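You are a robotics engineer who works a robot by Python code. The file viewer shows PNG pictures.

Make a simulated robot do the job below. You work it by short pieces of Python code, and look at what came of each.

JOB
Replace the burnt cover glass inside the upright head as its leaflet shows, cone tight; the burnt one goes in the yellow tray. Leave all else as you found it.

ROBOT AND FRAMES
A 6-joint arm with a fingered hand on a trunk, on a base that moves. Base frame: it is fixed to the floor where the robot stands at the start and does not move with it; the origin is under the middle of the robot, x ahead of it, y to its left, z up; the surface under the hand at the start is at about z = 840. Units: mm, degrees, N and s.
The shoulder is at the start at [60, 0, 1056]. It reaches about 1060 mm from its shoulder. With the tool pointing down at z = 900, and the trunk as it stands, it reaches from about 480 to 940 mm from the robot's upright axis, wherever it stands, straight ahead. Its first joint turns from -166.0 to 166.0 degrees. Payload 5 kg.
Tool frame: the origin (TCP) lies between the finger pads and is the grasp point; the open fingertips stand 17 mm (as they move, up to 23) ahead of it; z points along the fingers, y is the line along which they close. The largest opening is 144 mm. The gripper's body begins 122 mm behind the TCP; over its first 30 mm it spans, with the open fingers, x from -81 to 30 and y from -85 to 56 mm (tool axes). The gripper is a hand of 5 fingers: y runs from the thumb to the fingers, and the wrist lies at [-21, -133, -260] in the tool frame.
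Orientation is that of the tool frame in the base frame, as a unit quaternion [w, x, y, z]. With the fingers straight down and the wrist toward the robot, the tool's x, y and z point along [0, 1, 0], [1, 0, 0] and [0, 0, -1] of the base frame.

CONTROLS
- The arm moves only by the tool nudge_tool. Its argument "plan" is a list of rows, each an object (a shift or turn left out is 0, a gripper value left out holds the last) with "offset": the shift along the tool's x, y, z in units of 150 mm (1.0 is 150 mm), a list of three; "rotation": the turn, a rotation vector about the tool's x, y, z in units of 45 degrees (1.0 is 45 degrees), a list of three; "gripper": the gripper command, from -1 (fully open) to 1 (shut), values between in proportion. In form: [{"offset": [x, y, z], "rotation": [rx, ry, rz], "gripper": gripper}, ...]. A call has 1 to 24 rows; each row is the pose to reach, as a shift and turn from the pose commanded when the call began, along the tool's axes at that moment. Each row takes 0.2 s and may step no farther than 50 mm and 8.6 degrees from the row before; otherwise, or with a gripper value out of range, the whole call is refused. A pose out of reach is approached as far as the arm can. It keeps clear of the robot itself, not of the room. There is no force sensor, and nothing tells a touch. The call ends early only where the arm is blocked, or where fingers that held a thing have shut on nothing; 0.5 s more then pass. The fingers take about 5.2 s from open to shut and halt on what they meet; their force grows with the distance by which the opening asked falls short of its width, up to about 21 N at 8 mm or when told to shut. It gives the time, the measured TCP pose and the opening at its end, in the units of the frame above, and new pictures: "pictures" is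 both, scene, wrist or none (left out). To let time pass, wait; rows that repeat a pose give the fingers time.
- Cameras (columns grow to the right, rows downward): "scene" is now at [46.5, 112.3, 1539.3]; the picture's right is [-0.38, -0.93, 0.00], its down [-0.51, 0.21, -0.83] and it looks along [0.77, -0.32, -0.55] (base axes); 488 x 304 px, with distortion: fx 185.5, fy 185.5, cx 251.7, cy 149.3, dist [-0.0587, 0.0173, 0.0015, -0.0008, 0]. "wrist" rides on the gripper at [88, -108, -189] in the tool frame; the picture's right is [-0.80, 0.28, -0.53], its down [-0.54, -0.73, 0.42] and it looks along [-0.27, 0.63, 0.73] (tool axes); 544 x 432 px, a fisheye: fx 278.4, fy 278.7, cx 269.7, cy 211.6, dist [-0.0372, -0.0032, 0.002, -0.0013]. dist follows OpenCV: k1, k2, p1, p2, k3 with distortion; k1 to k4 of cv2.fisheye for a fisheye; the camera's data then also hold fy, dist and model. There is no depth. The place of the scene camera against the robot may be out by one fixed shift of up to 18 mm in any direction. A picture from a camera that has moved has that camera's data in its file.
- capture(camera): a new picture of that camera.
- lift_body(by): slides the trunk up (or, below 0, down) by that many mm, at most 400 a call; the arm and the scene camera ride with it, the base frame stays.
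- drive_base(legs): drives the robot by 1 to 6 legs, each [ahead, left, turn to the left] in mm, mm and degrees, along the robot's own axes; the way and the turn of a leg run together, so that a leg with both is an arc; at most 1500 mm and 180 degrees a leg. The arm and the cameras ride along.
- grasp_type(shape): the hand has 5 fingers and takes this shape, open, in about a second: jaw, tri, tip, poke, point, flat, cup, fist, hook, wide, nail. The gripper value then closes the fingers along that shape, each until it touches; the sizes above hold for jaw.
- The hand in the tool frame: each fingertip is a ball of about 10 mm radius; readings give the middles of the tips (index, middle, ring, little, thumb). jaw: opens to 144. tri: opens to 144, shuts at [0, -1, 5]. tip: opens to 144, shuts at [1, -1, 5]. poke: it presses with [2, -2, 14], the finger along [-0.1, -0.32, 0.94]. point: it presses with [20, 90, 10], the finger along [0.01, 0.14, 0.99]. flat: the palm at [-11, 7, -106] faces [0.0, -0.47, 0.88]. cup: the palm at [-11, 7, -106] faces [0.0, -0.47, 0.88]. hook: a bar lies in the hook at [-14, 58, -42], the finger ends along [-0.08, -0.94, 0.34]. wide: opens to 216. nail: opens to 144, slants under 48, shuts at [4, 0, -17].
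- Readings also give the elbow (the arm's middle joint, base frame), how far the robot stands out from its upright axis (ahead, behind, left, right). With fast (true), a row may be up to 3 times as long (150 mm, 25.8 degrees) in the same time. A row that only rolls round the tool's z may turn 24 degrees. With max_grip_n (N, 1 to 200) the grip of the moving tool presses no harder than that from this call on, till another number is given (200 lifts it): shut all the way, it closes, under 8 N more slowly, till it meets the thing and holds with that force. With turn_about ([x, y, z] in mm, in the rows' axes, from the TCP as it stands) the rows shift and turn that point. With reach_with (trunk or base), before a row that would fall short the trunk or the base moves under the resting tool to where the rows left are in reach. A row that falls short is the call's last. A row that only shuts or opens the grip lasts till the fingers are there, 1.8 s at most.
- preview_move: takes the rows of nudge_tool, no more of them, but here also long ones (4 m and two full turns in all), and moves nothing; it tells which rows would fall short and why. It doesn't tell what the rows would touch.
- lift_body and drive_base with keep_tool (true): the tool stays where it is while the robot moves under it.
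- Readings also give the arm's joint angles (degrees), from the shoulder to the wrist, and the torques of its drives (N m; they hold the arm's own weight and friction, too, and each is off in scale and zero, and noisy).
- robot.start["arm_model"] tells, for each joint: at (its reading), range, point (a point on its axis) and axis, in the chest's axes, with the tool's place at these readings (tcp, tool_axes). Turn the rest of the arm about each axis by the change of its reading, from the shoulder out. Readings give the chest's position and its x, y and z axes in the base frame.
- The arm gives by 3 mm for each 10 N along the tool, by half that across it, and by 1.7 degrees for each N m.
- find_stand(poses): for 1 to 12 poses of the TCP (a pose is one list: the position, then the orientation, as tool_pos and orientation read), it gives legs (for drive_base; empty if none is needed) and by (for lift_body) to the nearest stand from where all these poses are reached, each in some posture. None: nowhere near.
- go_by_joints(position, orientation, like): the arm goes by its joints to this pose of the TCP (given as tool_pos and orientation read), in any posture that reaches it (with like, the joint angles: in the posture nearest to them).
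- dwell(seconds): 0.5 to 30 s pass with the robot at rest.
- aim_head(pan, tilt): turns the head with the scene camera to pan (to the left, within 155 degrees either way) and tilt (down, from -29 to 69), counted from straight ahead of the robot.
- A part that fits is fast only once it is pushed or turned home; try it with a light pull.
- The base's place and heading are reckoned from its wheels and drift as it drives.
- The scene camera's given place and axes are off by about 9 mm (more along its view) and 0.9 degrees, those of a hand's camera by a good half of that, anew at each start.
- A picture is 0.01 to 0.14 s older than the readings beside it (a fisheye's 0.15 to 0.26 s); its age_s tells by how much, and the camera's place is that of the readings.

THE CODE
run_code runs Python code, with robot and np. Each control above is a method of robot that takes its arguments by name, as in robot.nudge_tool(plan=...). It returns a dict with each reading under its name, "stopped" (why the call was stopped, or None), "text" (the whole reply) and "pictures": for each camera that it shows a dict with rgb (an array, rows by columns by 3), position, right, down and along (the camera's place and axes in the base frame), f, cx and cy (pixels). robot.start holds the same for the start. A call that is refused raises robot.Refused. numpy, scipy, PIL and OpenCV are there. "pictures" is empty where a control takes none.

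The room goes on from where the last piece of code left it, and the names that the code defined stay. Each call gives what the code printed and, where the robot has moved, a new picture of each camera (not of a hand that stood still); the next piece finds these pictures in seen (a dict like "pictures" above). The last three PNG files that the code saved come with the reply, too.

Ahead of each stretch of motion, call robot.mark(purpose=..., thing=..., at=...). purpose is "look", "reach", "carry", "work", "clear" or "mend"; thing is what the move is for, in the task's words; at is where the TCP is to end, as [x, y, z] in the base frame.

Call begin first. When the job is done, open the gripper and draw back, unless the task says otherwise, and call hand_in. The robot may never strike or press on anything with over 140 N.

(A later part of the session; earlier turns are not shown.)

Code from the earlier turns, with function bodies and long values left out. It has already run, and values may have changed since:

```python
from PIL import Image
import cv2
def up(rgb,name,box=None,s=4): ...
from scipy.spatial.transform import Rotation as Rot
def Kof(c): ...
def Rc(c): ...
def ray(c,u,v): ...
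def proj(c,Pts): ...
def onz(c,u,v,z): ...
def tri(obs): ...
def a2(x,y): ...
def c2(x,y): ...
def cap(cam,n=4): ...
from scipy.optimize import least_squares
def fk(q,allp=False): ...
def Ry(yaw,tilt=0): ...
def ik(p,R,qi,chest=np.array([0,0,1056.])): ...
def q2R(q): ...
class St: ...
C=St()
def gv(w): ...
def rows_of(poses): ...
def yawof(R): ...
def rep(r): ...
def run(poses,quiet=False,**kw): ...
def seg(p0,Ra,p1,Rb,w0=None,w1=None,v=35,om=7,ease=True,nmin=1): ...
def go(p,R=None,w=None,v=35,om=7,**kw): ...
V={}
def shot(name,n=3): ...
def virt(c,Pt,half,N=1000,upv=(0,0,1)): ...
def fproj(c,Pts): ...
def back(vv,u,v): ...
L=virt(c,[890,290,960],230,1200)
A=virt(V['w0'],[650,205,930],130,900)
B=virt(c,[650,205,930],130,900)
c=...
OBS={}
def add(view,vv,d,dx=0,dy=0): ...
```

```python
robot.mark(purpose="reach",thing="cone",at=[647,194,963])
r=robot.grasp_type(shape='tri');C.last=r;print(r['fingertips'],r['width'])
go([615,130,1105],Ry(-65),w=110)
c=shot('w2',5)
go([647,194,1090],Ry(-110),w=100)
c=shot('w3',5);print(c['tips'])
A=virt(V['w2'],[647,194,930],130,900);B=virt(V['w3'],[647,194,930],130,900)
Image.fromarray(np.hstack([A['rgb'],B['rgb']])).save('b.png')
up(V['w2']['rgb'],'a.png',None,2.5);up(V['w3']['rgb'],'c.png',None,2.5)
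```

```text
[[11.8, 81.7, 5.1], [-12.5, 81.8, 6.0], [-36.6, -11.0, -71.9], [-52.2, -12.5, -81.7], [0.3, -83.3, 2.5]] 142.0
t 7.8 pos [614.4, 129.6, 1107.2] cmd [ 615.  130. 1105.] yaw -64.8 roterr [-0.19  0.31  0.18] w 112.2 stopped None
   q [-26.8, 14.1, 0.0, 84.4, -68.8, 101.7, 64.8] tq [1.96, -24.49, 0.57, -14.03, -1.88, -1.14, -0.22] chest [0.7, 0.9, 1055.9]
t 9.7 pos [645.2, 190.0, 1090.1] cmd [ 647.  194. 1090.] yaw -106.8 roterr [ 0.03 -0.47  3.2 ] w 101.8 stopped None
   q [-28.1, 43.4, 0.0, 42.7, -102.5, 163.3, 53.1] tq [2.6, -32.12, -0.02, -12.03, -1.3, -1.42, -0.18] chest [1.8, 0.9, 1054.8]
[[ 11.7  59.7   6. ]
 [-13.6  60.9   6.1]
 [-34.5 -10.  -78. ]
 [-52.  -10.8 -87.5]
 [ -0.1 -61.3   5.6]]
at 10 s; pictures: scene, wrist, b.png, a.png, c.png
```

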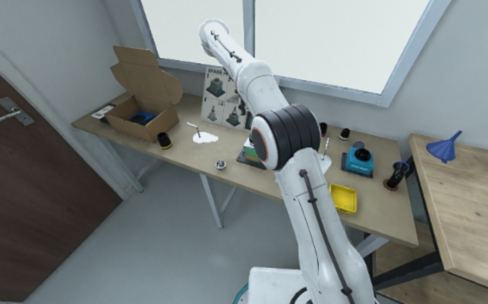

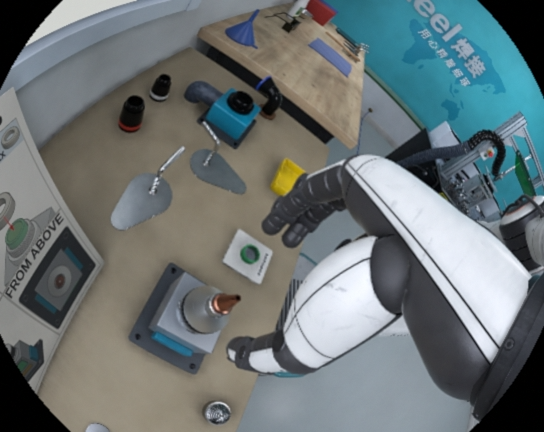

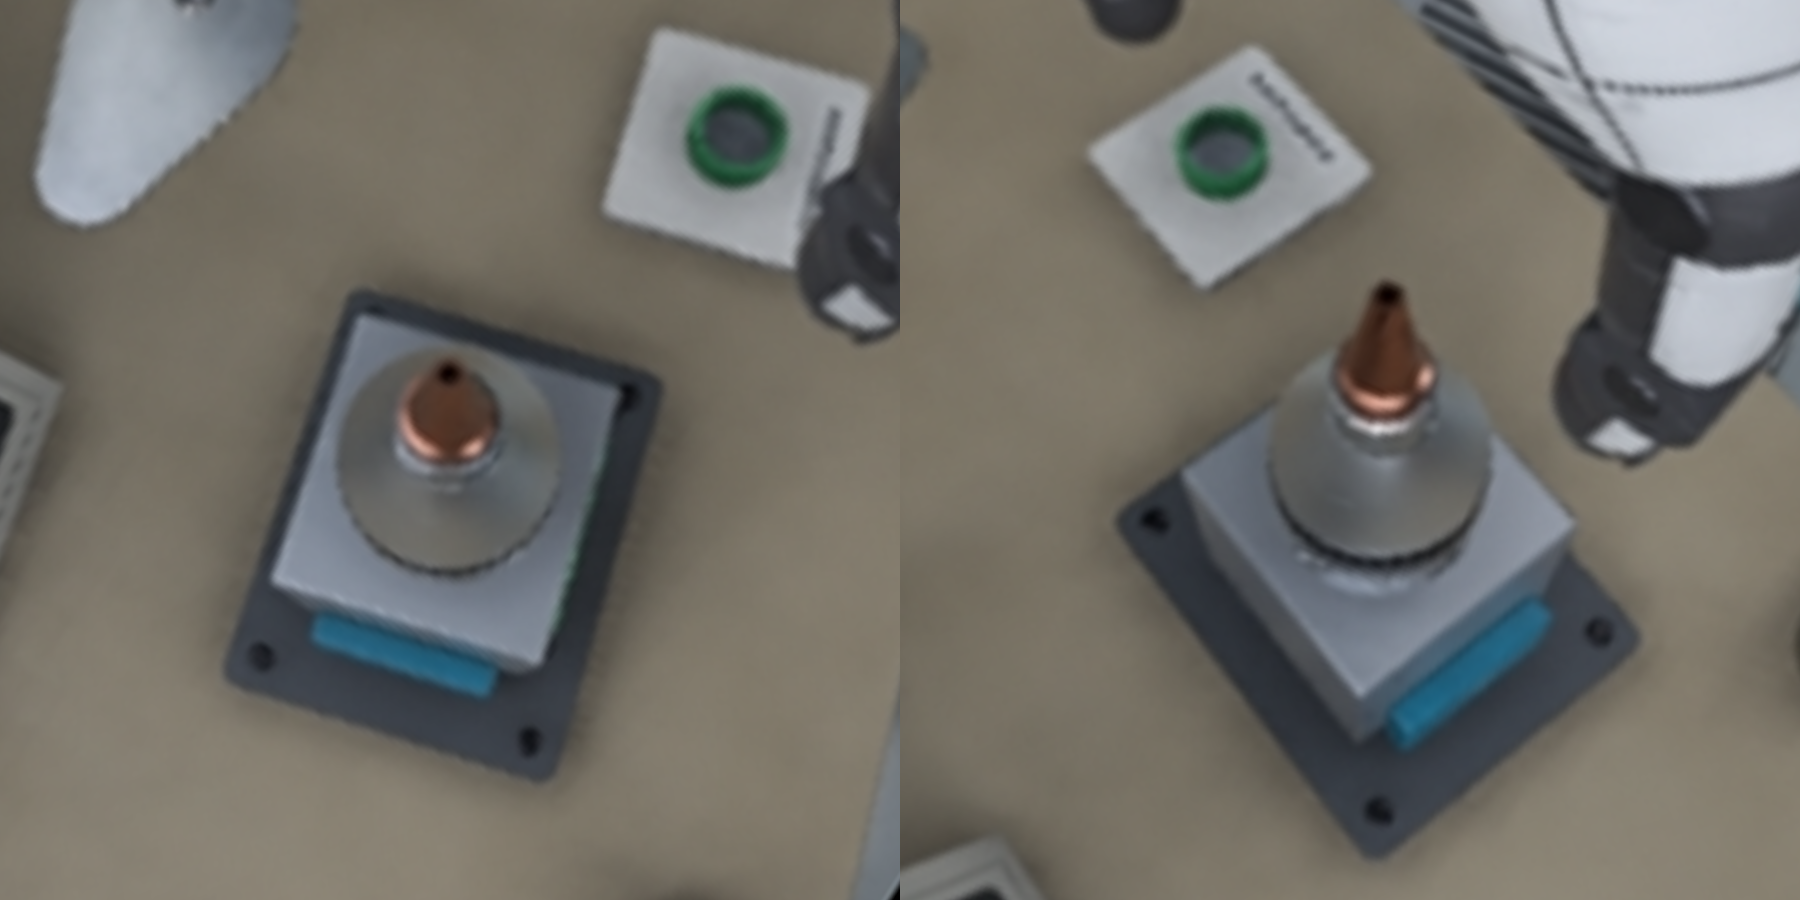

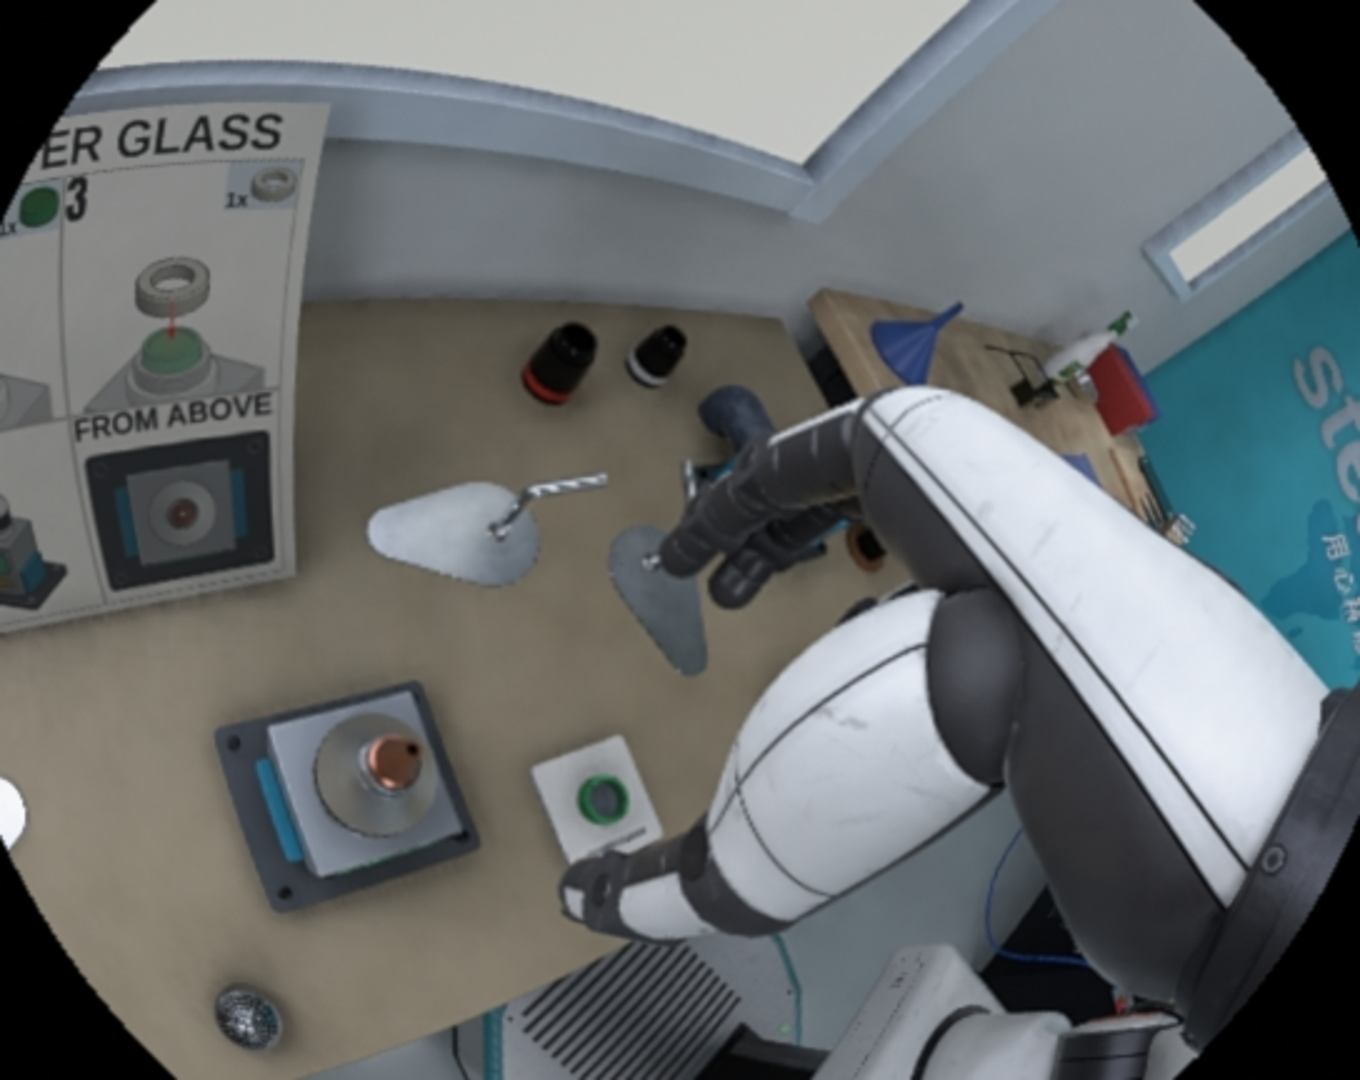

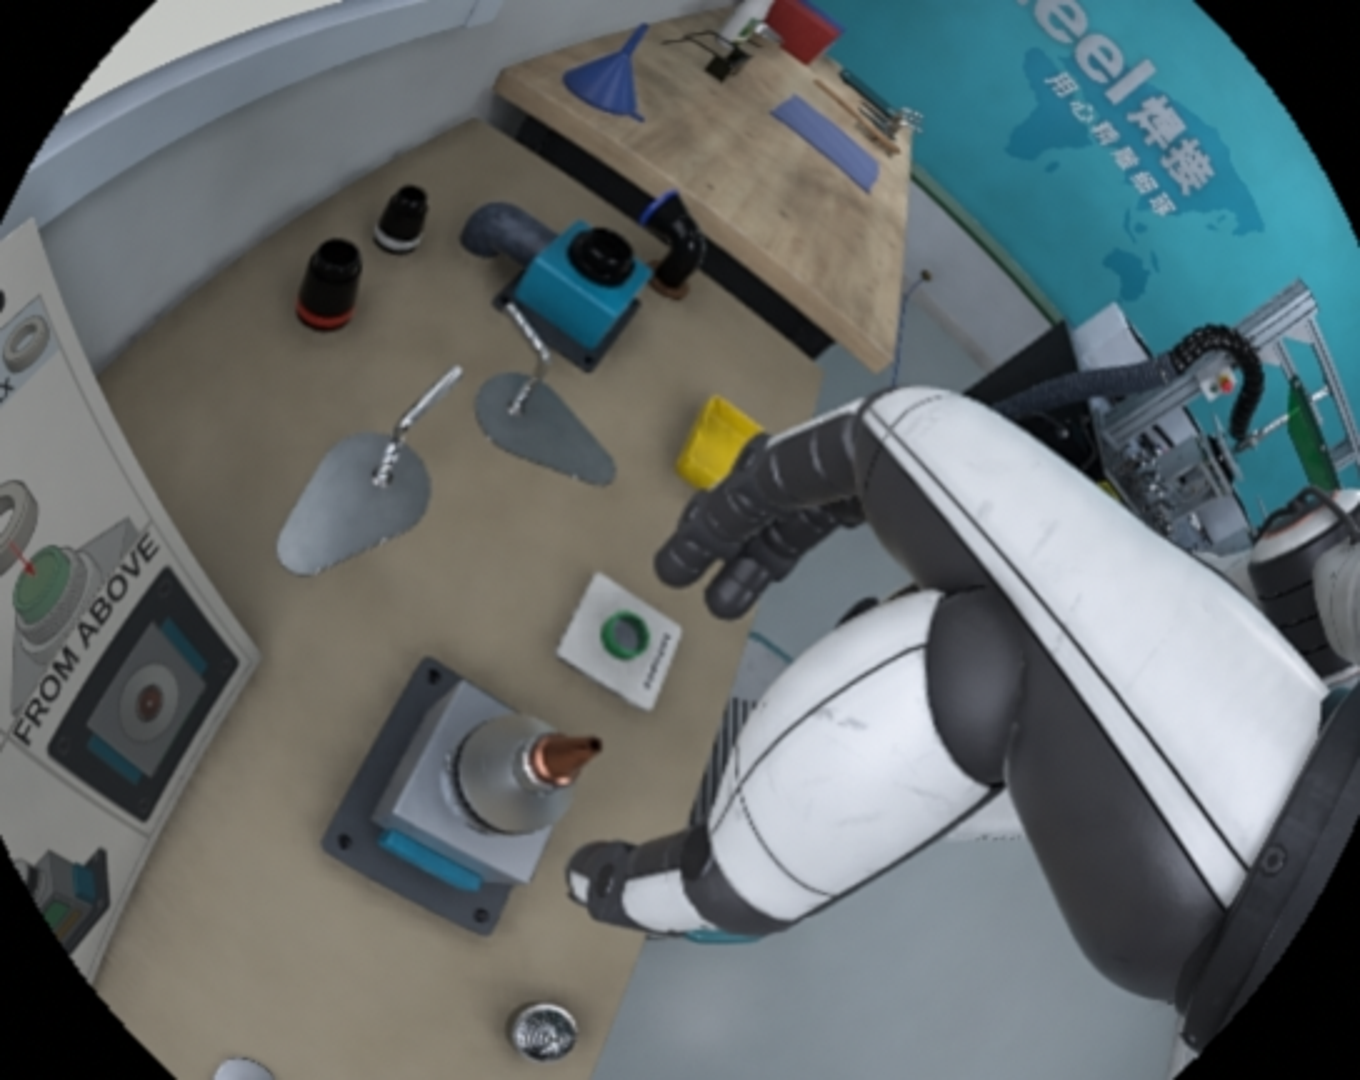

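```python
print(C.last['text'])
add('w2',A,dict(tip=(449,372),tBR=(360,314),tFR=(621,391),tBL=(272,580),tFL=(541,665),bBL=(261,657),bFL=(529,741)))
add('w3',B,dict(tip=(1387,293),tBR=(1183,472),tBL=(1359,696),tFL=(1575,522),bBR=(1154,520),bBL=(1379,809),bFL=(1598,631)),900)
G={n:virt(V[n],[532,45,845],80,600,(1,0,0)) for n in ('w0','w1','w2','w3')}
Image.fromarray(np.vstack([np.hstack([G['w0']['rgb'],G['w1']['rgb']]),np.hstack([G['w2']['rgb'],G['w3']['rgb']])])).save('a.png')
H={n:virt(V[n],[840,200,900],130,600) for n in ('w0','w1','w2','w3')}
Image.fromarray(np.vstack([np.hstack([H['w0']['rgb'],H['w1']['rgb']]),np.hstack([H['w2']['rgb'],H['w3']['rgb']])])).save('b.png')
```

```text
t: 9.7
tool_pos: [645.2, 190.0, 1090.1]
orientation: [-0.001, 0.989, -0.146, 0.004]
width: 101.8
shape: tri
fingertips: [[11.7, 59.7, 6.0], [-13.6, 60.9, 6.1], [-34.5, -10.0, -78.0], [-52.0, -10.8, -87.5], [-0.1, -61.3, 5.6]]
joint angles: [-28.1, 43.4, 0.0, 42.7, -102.5, 163.3, 53.1]
joint torques: [2.6, -32.12, -0.02, -12.03, -1.3, -1.42, -0.18]
elbow: [299.7, 128.0, 1286.3]
out of reach, approached as far as the arm can: row 8 (row 8: joint 5 at its end (1 is at the shoulder); short by 7.0 mm and 4.0 degrees)
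joints allow a turn about the tool's z of: [0.0, -230.0]
trunk travel left (down, up): [-465.0, 125.0]
robot x, y, heading: [-0.3, -1.5, -0.0]
stands out: [781.0, 319.0, 386.0, 319.0]
chest position: [1.8, 0.9, 1054.8]
chest axes: [[1.0, 0.0, -0.0014], [0.0, 1.0, -0.0012], [0.0014, 0.0012, 1.0]]
head pan, tilt: [4.9, 44.9]
at 10 s; pictures: a.png, b.png
```

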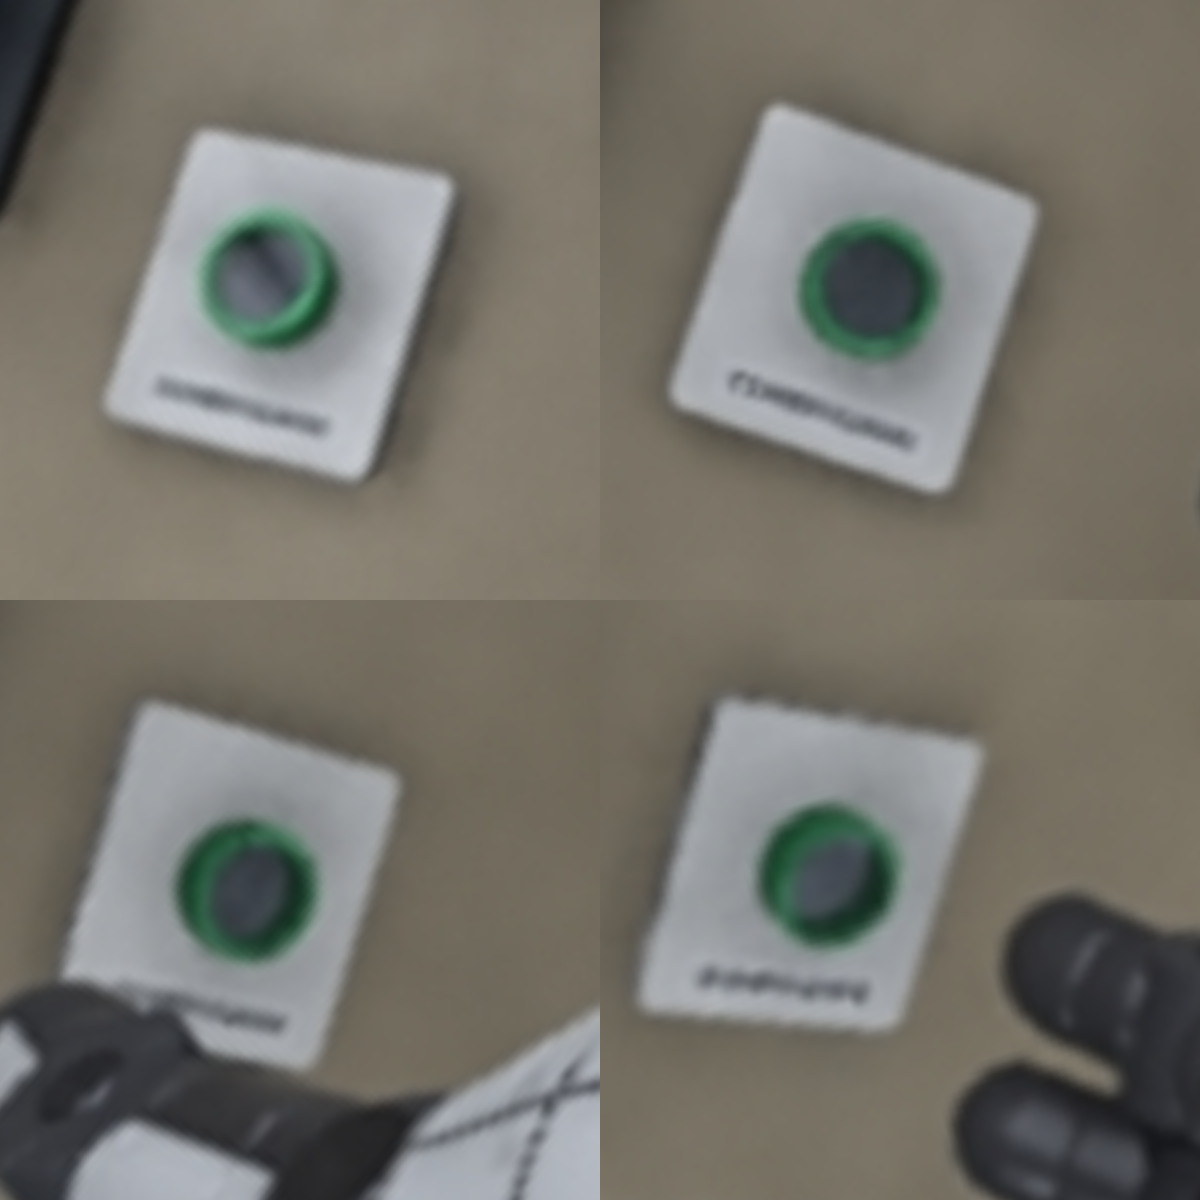

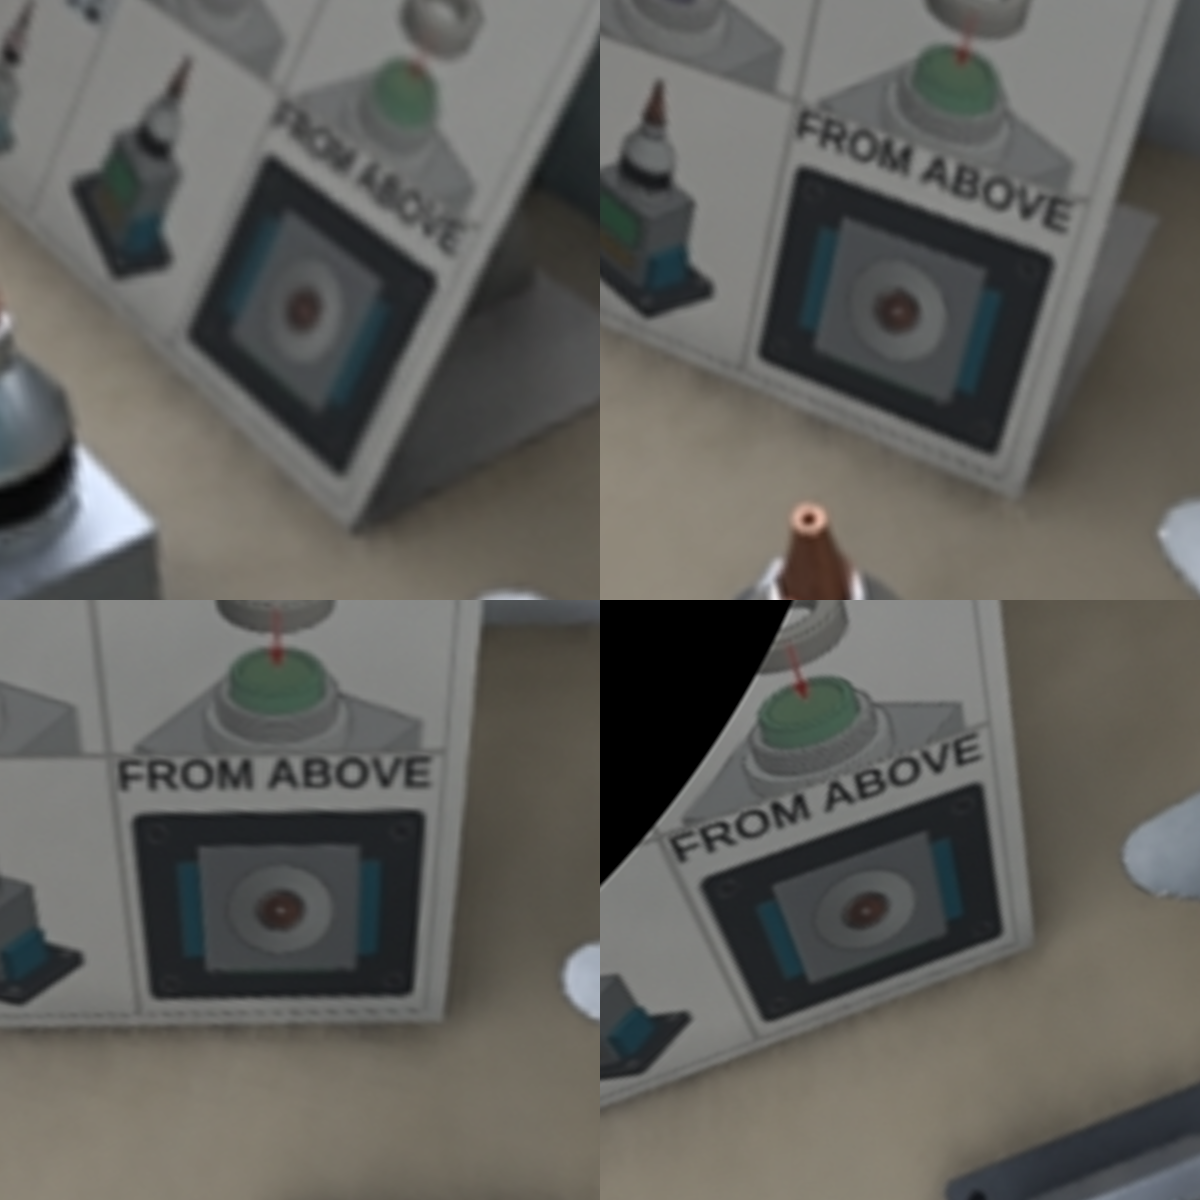

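```python
add('w0',G['w0'],dict(pBL=(198,126),pBR=(459,175),pFR=(366,487),pFL=(100,412),gl=(269,280)))
add('w1',G['w1'],dict(pBL=(771,98),pBR=(1041,201),pFR=(948,497),pFL=(666,403),gl=(870,289)),600)
add('w2',G['w2'],dict(pBL=(143,696),pBR=(404,776),pFR=(317,1074),gl=(247,890)),0,600)
add('w3',G['w3'],dict(pBL=(717,695),pBR=(986,740),pFR=(900,1033),pFL=(634,1009),gl=(828,874)),600,600)
add('w0',H['w0'],dict(lc=(303,311),l1=(268,153),l2=(439,285),l3=(343,481),l4=(186,337)))
add('w1',H['w1'],dict(lc=(898,311),l1=(799,164),l2=(1056,256),l3=(995,458),l4=(755,355)),600)
add('w2',H['w2'],dict(lc=(281,910),l1=(133,813),l2=(426,809),l3=(414,998),l4=(149,999)),0,600)
add('w3',H['w3'],dict(lc=(866,910),l1=(699,880),l2=(982,780),l3=(1004,935),l4=(764,1024)),600,600)
def corr(c,m,e=None):
    # m: mount error in camera axes (mm, deg); e: per-view error in base axes
    d=dict(c);R=Rc(c)
    p=c['position']+R@m[:3];R=R@Rot.from_rotvec(np.radians(m[3:6])).as_matrix()
    if e is not None:
        p=p+e[:3];R=Rot.from_rotvec(np.radians(e[3:])).as_matrix()@R
    d['position']=p;d['right'],d['down'],d['along']=R.T
    return d
def ba(sp=.4,sr=.08,spx=.4,verbose=True):
    names=[k for k,o in OBS.items() if len(o)>1];vs=sorted({n for k in names for n in OBS[k]})
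    X0=np.array([tri([(V[n],*uv) for n,uv in OBS[k].items()])[0] for k in names])
    def res(x,det=False):
        m=x[:6];E=x[6:6+6*len(vs)].reshape(-1,6);X=x[6+6*len(vs):].reshape(-1,3)
        out=[m[:3]/3.5,m[3:]/.4,(E[:,:3]/sp).ravel(),(E[:,3:]/sr).ravel()];D={}
        for j,n in enumerate(vs):
            ii=[i for i,k in enumerate(names) if n in OBS[k]]
            r=fproj(corr(V[n],m,E[j]),X[ii])-np.array([OBS[names[i]][n] for i in ii]);out.append(r.ravel()/spx)
            D[n]={names[i]:np.round(rr,1).tolist() for i,rr in zip(ii,r) if np.linalg.norm(rr)>.7},round(float(np.sqrt((r**2).mean())),2)
        return D if det else np.concatenate(out)
    s=least_squares(res,np.r_[np.zeros(6+6*len(vs)),X0.ravel()],loss='soft_l1',f_scale=2)
    cov=np.linalg.inv(s.jac.T@s.jac);sd=np.sqrt(np.diag(cov))
    m=s.x[:6];E=dict(zip(vs,s.x[6:6+6*len(vs)].reshape(-1,6)));X=dict(zip(names,s.x[6+6*len(vs):].reshape(-1,3)))
    if verbose:
        print('mount',m,'sd',sd[:6]);D=res(s.x,True)
        for n in vs: print(n,E[n],D[n])
        for i,k in enumerate(names): print(k,X[k],sd[6+6*len(vs)+3*i:][:3])
    return m,E,X
M,E,X=ba()
print(np.mean([X[k] for k in('tFL','tFR','tBR','tBL')],0),np.mean([X[k] for k in('bFL','bFR','bBR','bBL')],0))
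for n in V:
    c=V[n];print(n,c['tR'].T@(c['position']-c['tp']),np.degrees(Rot.from_matrix(c['tR'].T@Rc(c)).as_rotvec()))
```

```text
mount [ 0.14 -9.63  3.77  0.23  0.03 -0.2 ] sd [2.46 2.27 3.32 0.16 0.15 0.17]
w0 [-0.07 -0.05 -0.03 -0.01 -0.02  0.05] ({'l2': [0.4, -0.7]}, 0.22)
w1 [ 0.15  0.08  0.04 -0.01  0.01 -0.  ] ({'tBR': [-0.2, -0.8]}, 0.25)
w2 [-0.03  0.05 -0.41  0.07  0.    0.02] ({}, 0.21)
w3 [-0.05 -0.07  0.4  -0.06  0.03 -0.06] ({}, 0.14)
tip [ 655.3   196.5  1055.71] [0.96 1.06 4.54]
tFL [631.43 247.7  934.55] [1.22 1.35 4.8 ]
tFR [605.82 171.03 935.43] [1.14 1.07 4.76]
tBR [680.06 146.37 934.8 ] [0.87 0.93 4.81]
bFL [630.02 271.23 851.25] [1.34 1.48 5.04]
bFR [590.79 152.78 851.91] [1.34 1.19 5.16]
bBR [681.15 122.44 851.5 ] [0.93 0.94 5.  ]
s1 [605.8  175.59 927.84] [1.31 1.15 4.93]
s2 [605.69 175.93 894.82] [1.34 1.2  5.06]
s3 [628.35 243.14 927.99] [1.47 1.52 5.14]
tBL [705.7  223.49 934.52] [1.02 1.23 5.48]
bBL [720.09 241.22 855.22] [1.13 1.37 6.28]
pBL [596.96  80.75 844.63] [1.04 0.95 4.91]
pBR [572.09   5.33 844.83] [1.07 0.97 4.88]
pFR [490.66  31.3  844.99] [1.36 1.15 4.84]
pFL [516.14 107.42 845.07] [1.36 1.15 4.87]
gl [546.31  55.39 852.35] [1.18 1.01 4.85]
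lc [846.75 202.64 899.19] [1.31 1.26 5.11]
l1 [887.69 251.77 941.11] [1.69 1.55 5.1 ]
l2 [850.92 138.22 940.35] [1.23 1.08 4.95]
l3 [804.9  153.18 857.55] [1.07 1.06 5.14]
l4 [842.98 268.05 858.38] [1.51 1.59 5.42]
[655.75 197.15 934.82] [655.51 196.91 852.47]
w0 [  89.05 -107.67 -189.4 ] [-35.12  45.91 142.35]
w1 [  87.04 -108.05 -188.03] [-35.01  46.14 142.35]
w2 [  88.43 -109.14 -186.73] [-34.94  46.02 142.35]
w3 [  87.11 -106.46 -188.61] [-34.93  45.78 142.18]
at 10 s; pictures: none, as the robot has not moved
```

```python
for n in V:
    c=V[n];print(n,c['cR'].T@(c['position']-c['cp']),np.degrees(Rot.from_matrix(c['cR'].T@Rc(c)).as_rotvec()))
def tcam():
    t=np.mean([c['tR'].T@(c['position']-c['tp']) for c in V.values()],0)
    R=Rot.from_matrix([c['tR'].T@Rc(c) for c in V.values()]).mean().as_matrix()
    return t,R
def toolof(c):
    t,R=tcam();RT=Rot.from_matrix(Rc(c)@R.T).as_matrix();return c['position']-RT@t,RT
def circ(im,vv,ctr,r,col=(255,0,0),ax=np.eye(3),n=72,dots=True):
    a=np.linspace(0,2*np.pi,n,endpoint=False)
    pts=np.array(ctr)+r*(np.outer(np.cos(a),ax[:,0])+np.outer(np.sin(a),ax[:,1]))
    for u,v in fproj(vv,pts): cv2.circle(im,(int(round(u)),int(round(v))),1,col,-1)
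def ball(im,vv,ctr,r,col):
    a=ctr-vv['position'];a/=np.linalg.norm(a);x=np.cross(a,[0,0,1]);x/=np.linalg.norm(x)
    circ(im,vv,ctr,r,col,np.array([x,np.cross(a,x),a]).T)
ims=[]
for m in (np.zeros(6),M):
    c=V['w3'];tp,tR=toolof(c)
    vv=virt(corr(c,m),tp+tR@[0,-10,0],80,900);im=(255*(vv['rgb']/255.)**.6).astype(np.uint8)
    for i in (0,1,4): ball(im,vv,tp+tR@c['tips'][i],10,(255,0,0))
    ims.append(im[150:750])
Image.fromarray(np.vstack(ims)).save('a.png')
```

```text
w0 [  89.05 -107.67 -189.4 ] [-35.12  45.91 142.35]
w1 [  87.51 -107.31 -188.5 ] [-34.96  45.93 142.34]
w2 [  88.54 -109.43 -188.3 ] [-35.29  45.96 142.  ]
w3 [  79.29 -106.12 -189.7 ] [-32.62  46.05 139.54]
at 10 s; pictures: a.png
```

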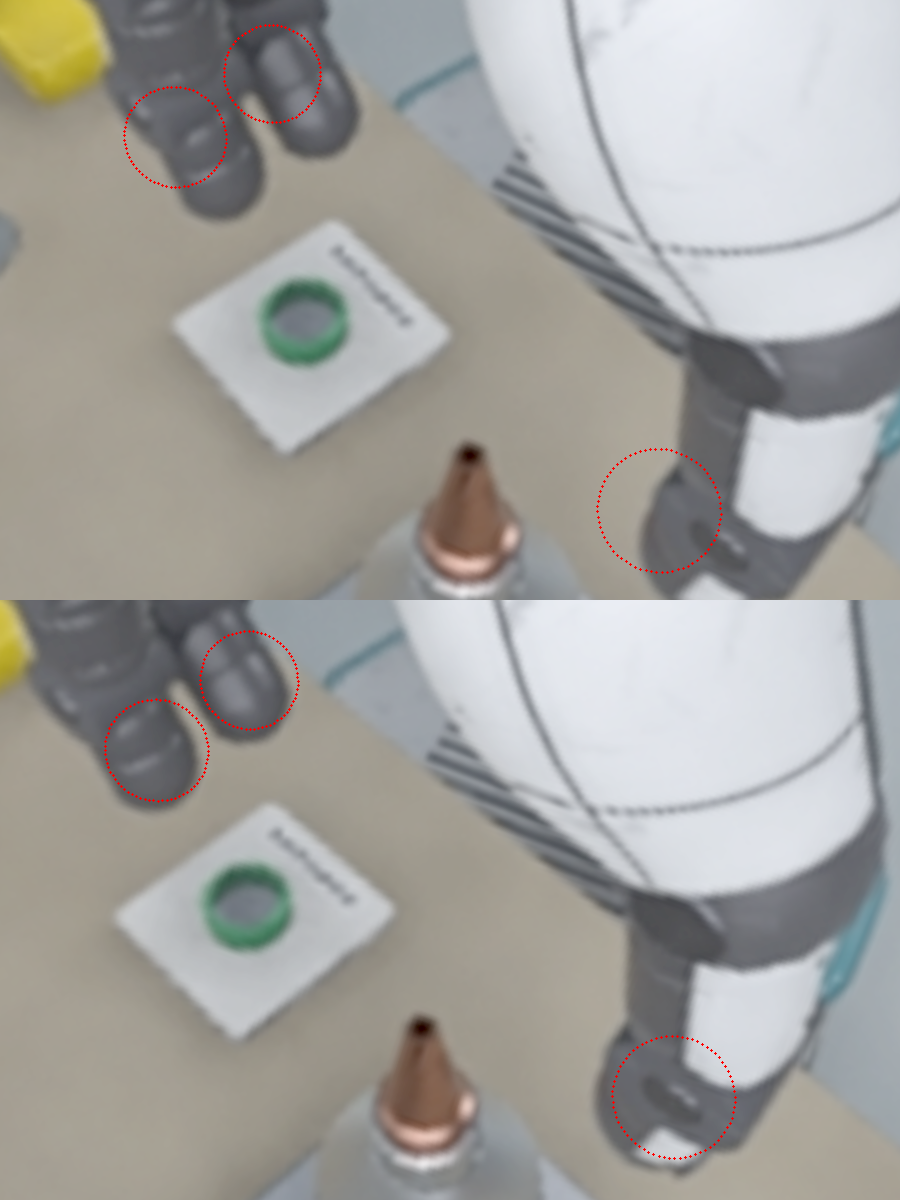

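```python
AX=np.array([655.5,196.9])
def cam(n): return corr(V[n],M,E.get(n))
def gam(im,g=.65): return np.ascontiguousarray((255*(im/255.)**g).astype(np.uint8))
ims=[]
for n in ('w0','w1','w2','w3'):
    vv=virt(cam(n),[*AX,965],55,600);im=gam(vv['rgb'])
    circ(im,vv,[*AX,972],29,(255,0,0));circ(im,vv,[*AX,950],29,(0,255,0));circ(im,vv,[*AX,935],26,(0,0,255))
    ims.append(im)
Image.fromarray(np.vstack([np.hstack(ims[:2]),np.hstack(ims[2:])])).save('a.png')
L=virt(cam('w2'),[910,190,990],70,900);L2=virt(cam('w1'),[945,325,990],70,900)
Image.fromarray(gam(np.hstack([L['rgb'],L2['rgb']]))).save('b.png')
```

```text
at 10 s; pictures: a.png, b.png
```

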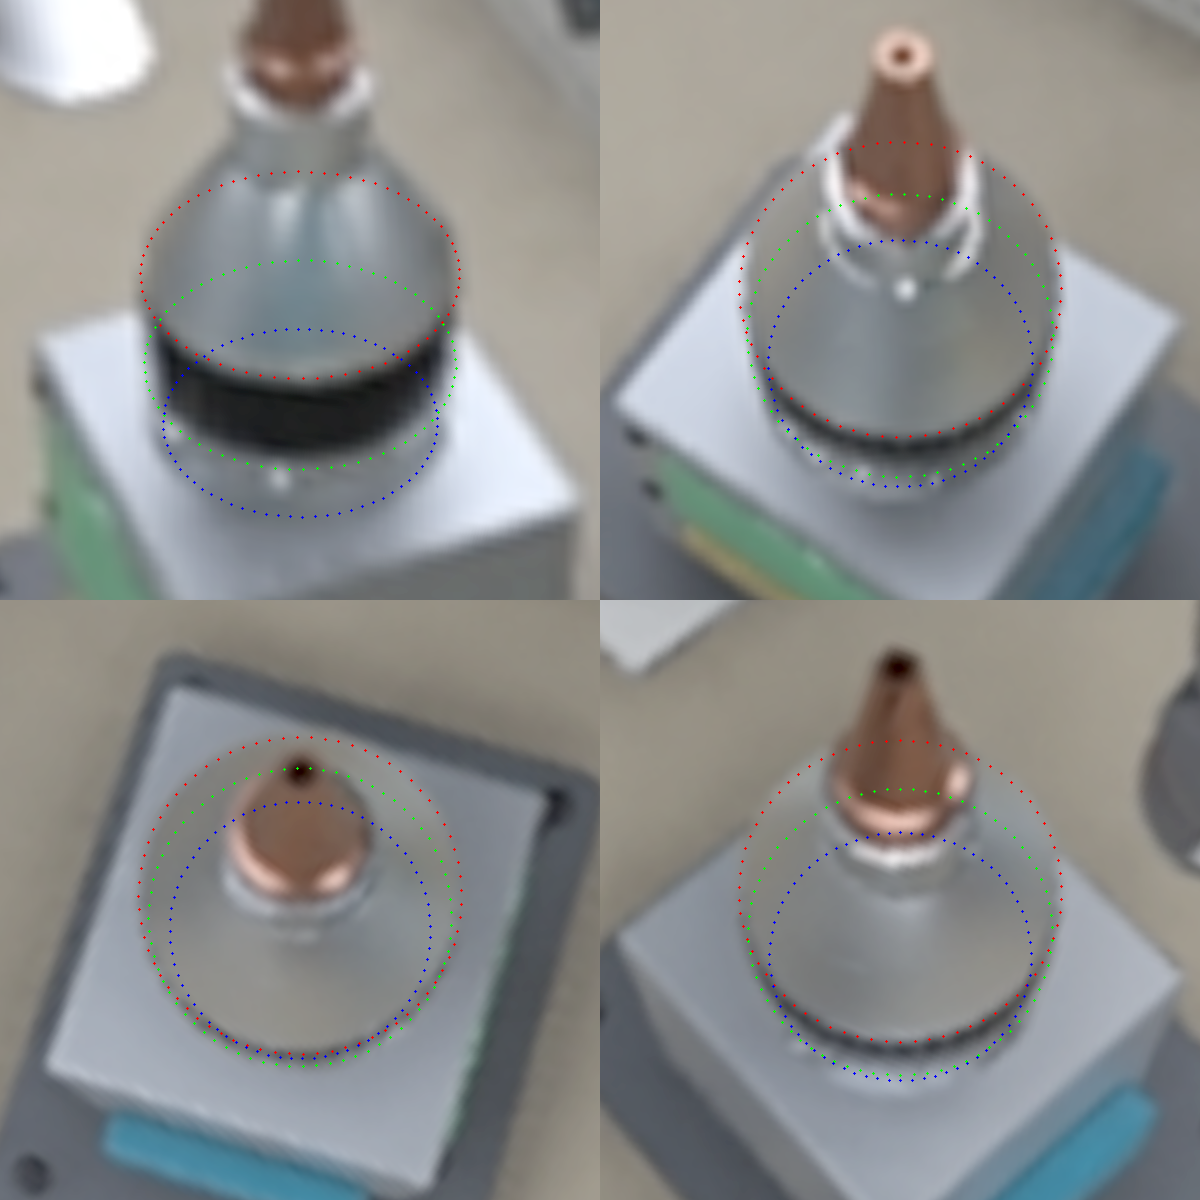

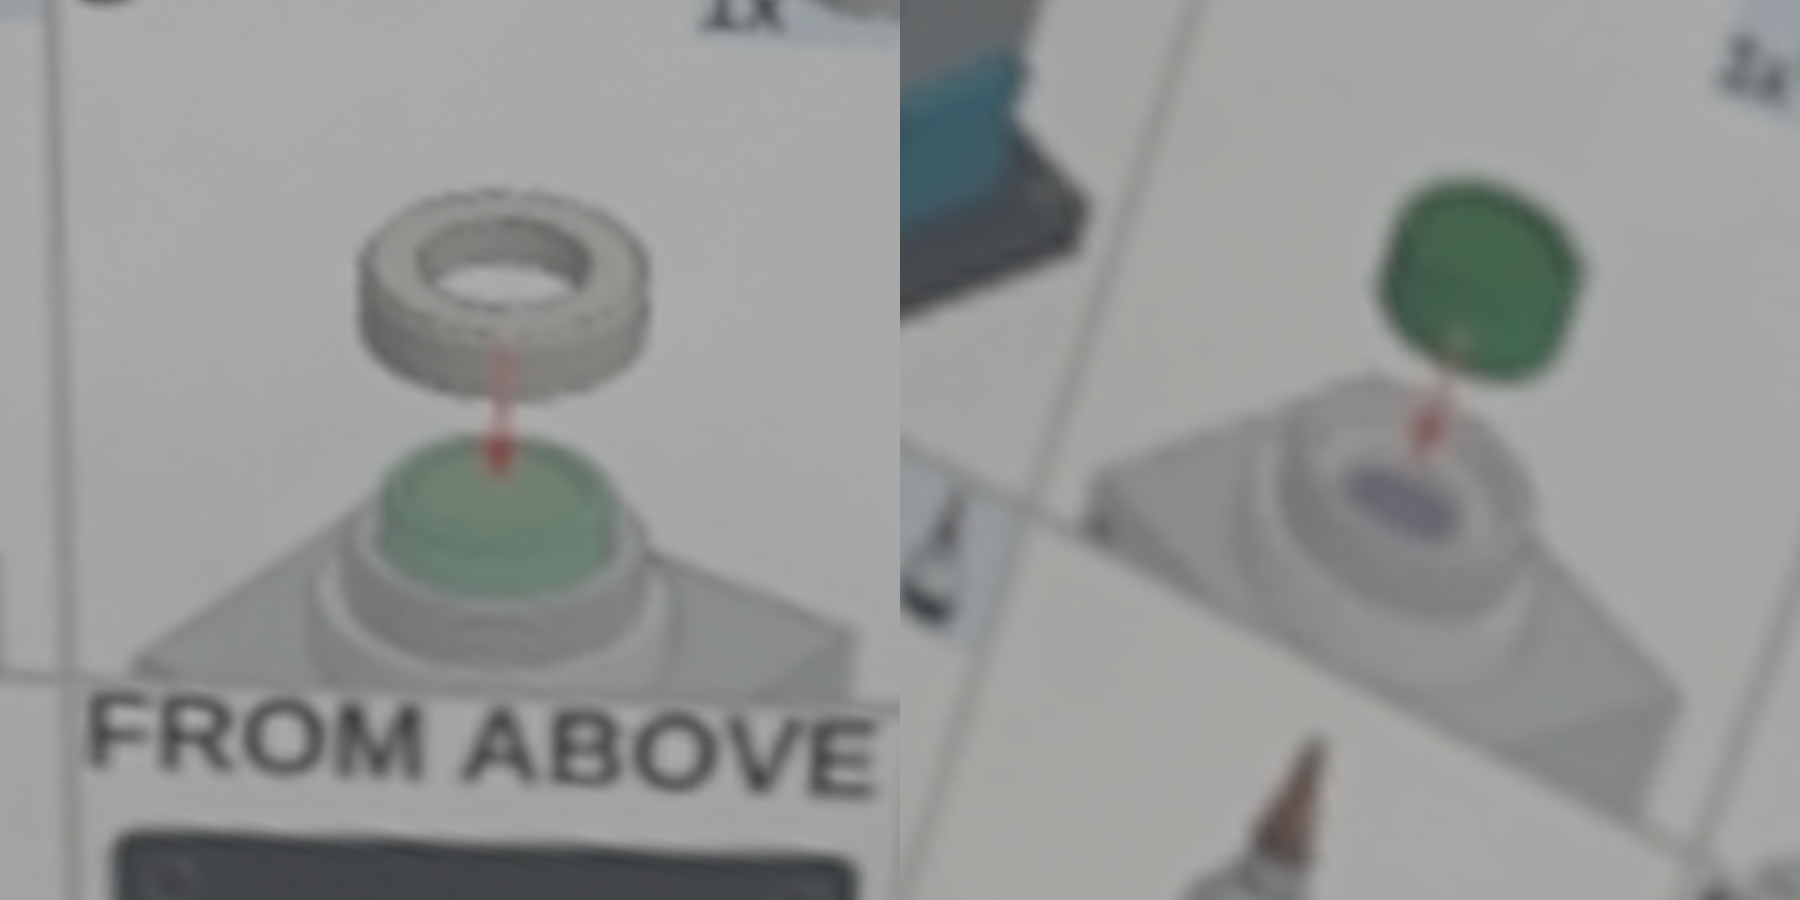

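```python
print(robot.preview_move(plan=[{'offset':[0,0,0]}])['text'])
q=C.last['joint angles']
for z,y in ((1075,-103),(1020,-108),(965,-112),(965,-60),(965,0),(965,15),(965,30),(965,60),(970,100),(970,130),(1040,130)):
    q,e=ik(np.array([*AX,z]),Ry(y),q);print(z,y,q,round(e,1))
```

```text
every row is in reach
fingertips at the last pose, as now bent (base frame): [[638.0, 127.0, 1084.0], [614.0, 134.0, 1084.0], [612.0, 207.0, 1168.0], [596.0, 213.0, 1178.0], [661.0, 247.0, 1086.0]]
1075 -103 [-28.69  46.27   0.    40.44 -98.97 158.11  54.77] 0.0
1020 -108 [-28.14  47.65   0.    45.79 -86.99 147.95  71.31] 0.0
965 -112 [-27.66  49.93   0.    49.55 -77.96 139.63  83.93] 0.0
965 -60 [-30.54  27.99   0.    85.13 -64.06  85.55  79.98] 0.0
965 0 [-20.77  13.05   0.   106.3  -35.21  32.61  32.63] 0.0
965 15 [-16.69  12.85   0.   106.56  -9.46  27.37  -3.28] 0.0
965 30 [-12.81  14.36   0.   104.57  14.87  31.53 -42.5 ] 0.0
965 60 [ -7.36  21.61   0.    94.54  26.1   55.07 -91.22] 0.0
970 100 [  -6.17   36.33    0.     71.46    9.89   93.43 -131.83] 0.0
970 130 [  -8.82   49.64    0.     49.37  -12.44  125.29 -164.77] 0.0
1040 130 [  -8.81   50.2     0.     38.65  -21.24  140.43 -169.4 ] 0.0
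at 10 s; pictures: scene, wrist
```

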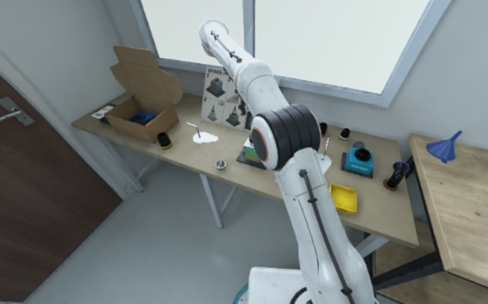

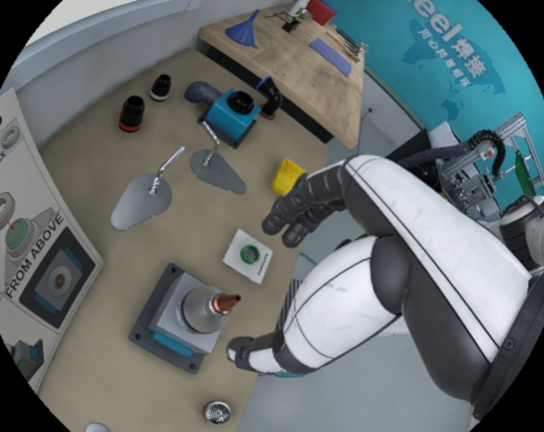

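```python
import re,json
def sync(verbose=True):
    tips=np.array(C.last['fingertips']);a=[];b=[]
    for o in ([300.3,0,0],[-300.1,.4,0],[.2,300.5,0.3],[.6,-300.2,.7],[.4,.7,300.1],[.8,.2,-300.5]):
        t=robot.preview_move(plan=[{'offset':(np.array(o)/150).tolist()}])['text']
        m=re.search(r'fingertips at the last pose.*?: (\[\[.*?\]\])',t)
        b+=json.loads(m.group(1));a+=(tips+o).tolist()
    a=np.array(a);b=np.array(b);R,rs=Rot.align_vectors(b-b.mean(0),a-a.mean(0));R=R.as_matrix();p=b.mean(0)-R@a.mean(0)
    if verbose: print('sync',p,'dp',p-C.p,'dR',np.degrees(Rot.from_matrix(R@C.R.T).as_rotvec()),'rms',rs/np.sqrt(len(a)))
    if rs/np.sqrt(len(a))<1.5: C.p,C.R=p,R
    else: raise Exception('sync failed')
sync()
print(toolof(V['w3'])[0])
robot.mark(purpose="reach",thing="cone",at=[*AX,965])
ps=seg(C.p,C.R,[*AX,1072],Ry(-104),nmin=2)+seg([*AX,1072],Ry(-104),[*AX,1000],Ry(-109),None,92,v=25)
run(ps)
c=shot('w4',5);print(toolof(c)[0],c['tips'])
A=virt(cam('w4'),[*AX,960],100,1000);im=gam(A['rgb']);circ(im,A,[*AX,972],29)
for k in X: cv2.circle(im,tuple(np.round(fproj(A,X[k])[0]).astype(int).tolist()),3,(0,255,0),1)
Image.fromarray(im).save('a.png')
```

```text
sync [ 643.65  188.21 1090.76] dp [-3.35 -5.79  0.76] dR [ 0.18 -0.53  3.38] rms 0.7438639563065447
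[ 644.22  189.11 1090.32]
t 11.3 pos [655.7, 196.9, 1000.4] cmd [ 655.5  196.9 1000. ] yaw -108.8 roterr [0.15 0.21 0.24] w 93.1 stopped None
   q [-28.0, 47.7, 0.0, 48.3, -82.7, 143.7, 76.5] tq [0.88, -33.63, 0.58, -13.01, -1.28, -0.62, -0.29] chest [2.0, 1.0, 1054.8]
[656.37 196.92 999.03] [[ 12.2  55.9   5.8]
 [-12.3  56.7   6.3]
 [-34.5 -10.  -78. ]
 [-52.  -10.8 -87.5]
 [  0.2 -56.3   5.3]]
at 11 s; pictures: scene, wrist, a.png
```

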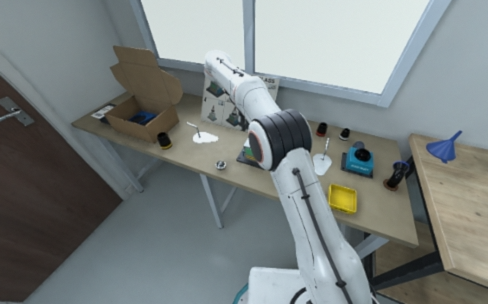

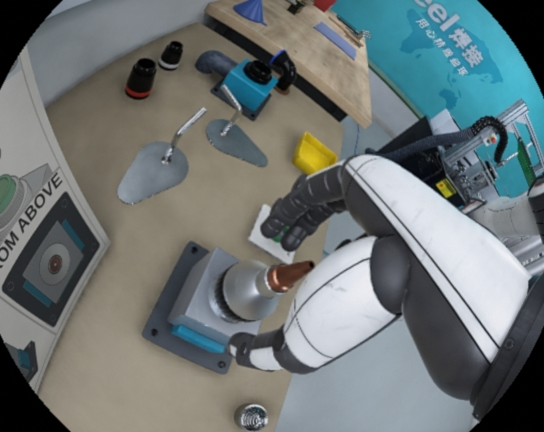

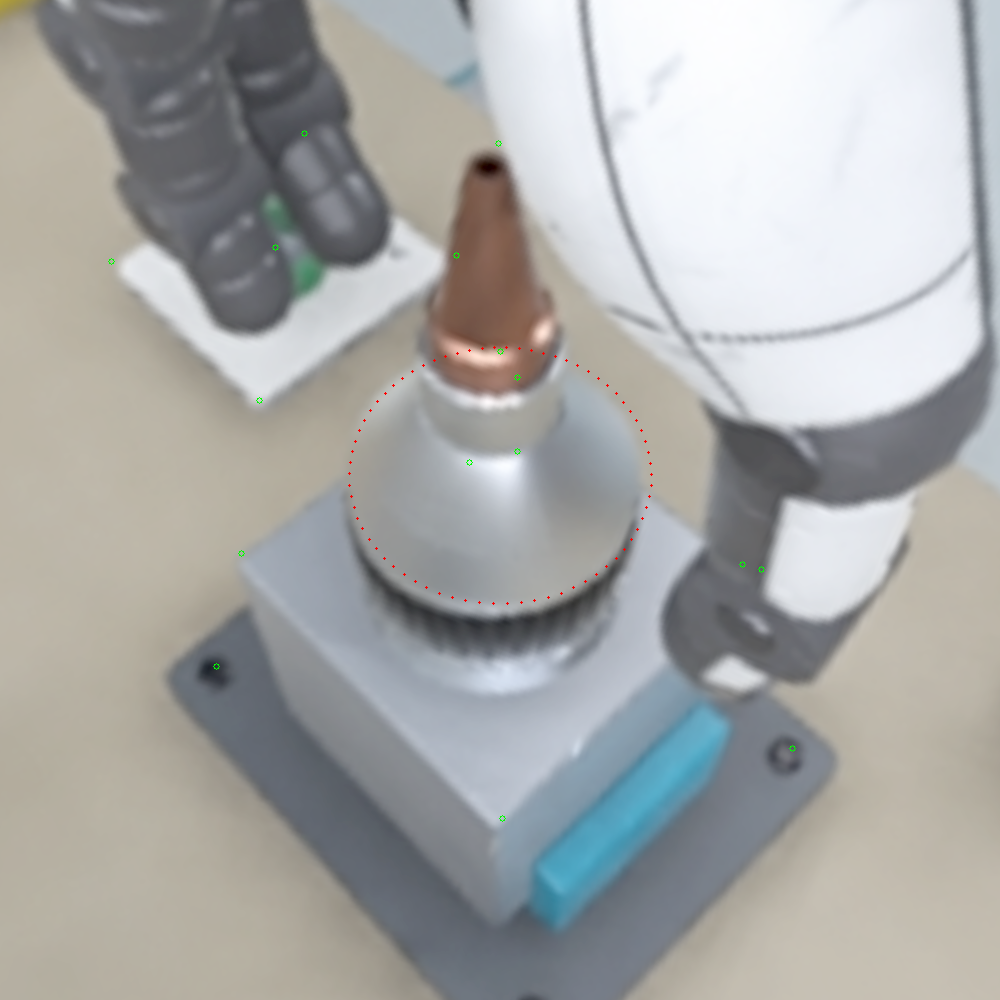

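```python
add('w4',A,dict(tip=(489,165),tBR=(240,562),tBL=(495,826),bBR=(214,672),bFL=(785,755),pBL=(258,407),pBR=(115,270)))
Hh=virt(cam('w4'),[840,200,900],130,600);B=virt(cam('w4'),X['bBL'],60,600)
Image.fromarray(gam(np.hstack([Hh['rgb'],B['rgb']]))).save('a.png')
cs=[robot.capture(camera='wrist') for i in range(3)]
for r in cs: print(r.get('tool_pos'),r['pictures']['wrist']['position'],r['pictures']['wrist']['along']*100, r.get('t'))
```

```text
None [ 775.3  270.1 1186.6] [-45.81 -50.52 -73.13] None
None [ 775.3  270.1 1186.6] [-45.81 -50.52 -73.13] None
None [ 775.3  270.1 1186.6] [-45.81 -50.52 -73.13] None
at 11 s; pictures: a.png
```

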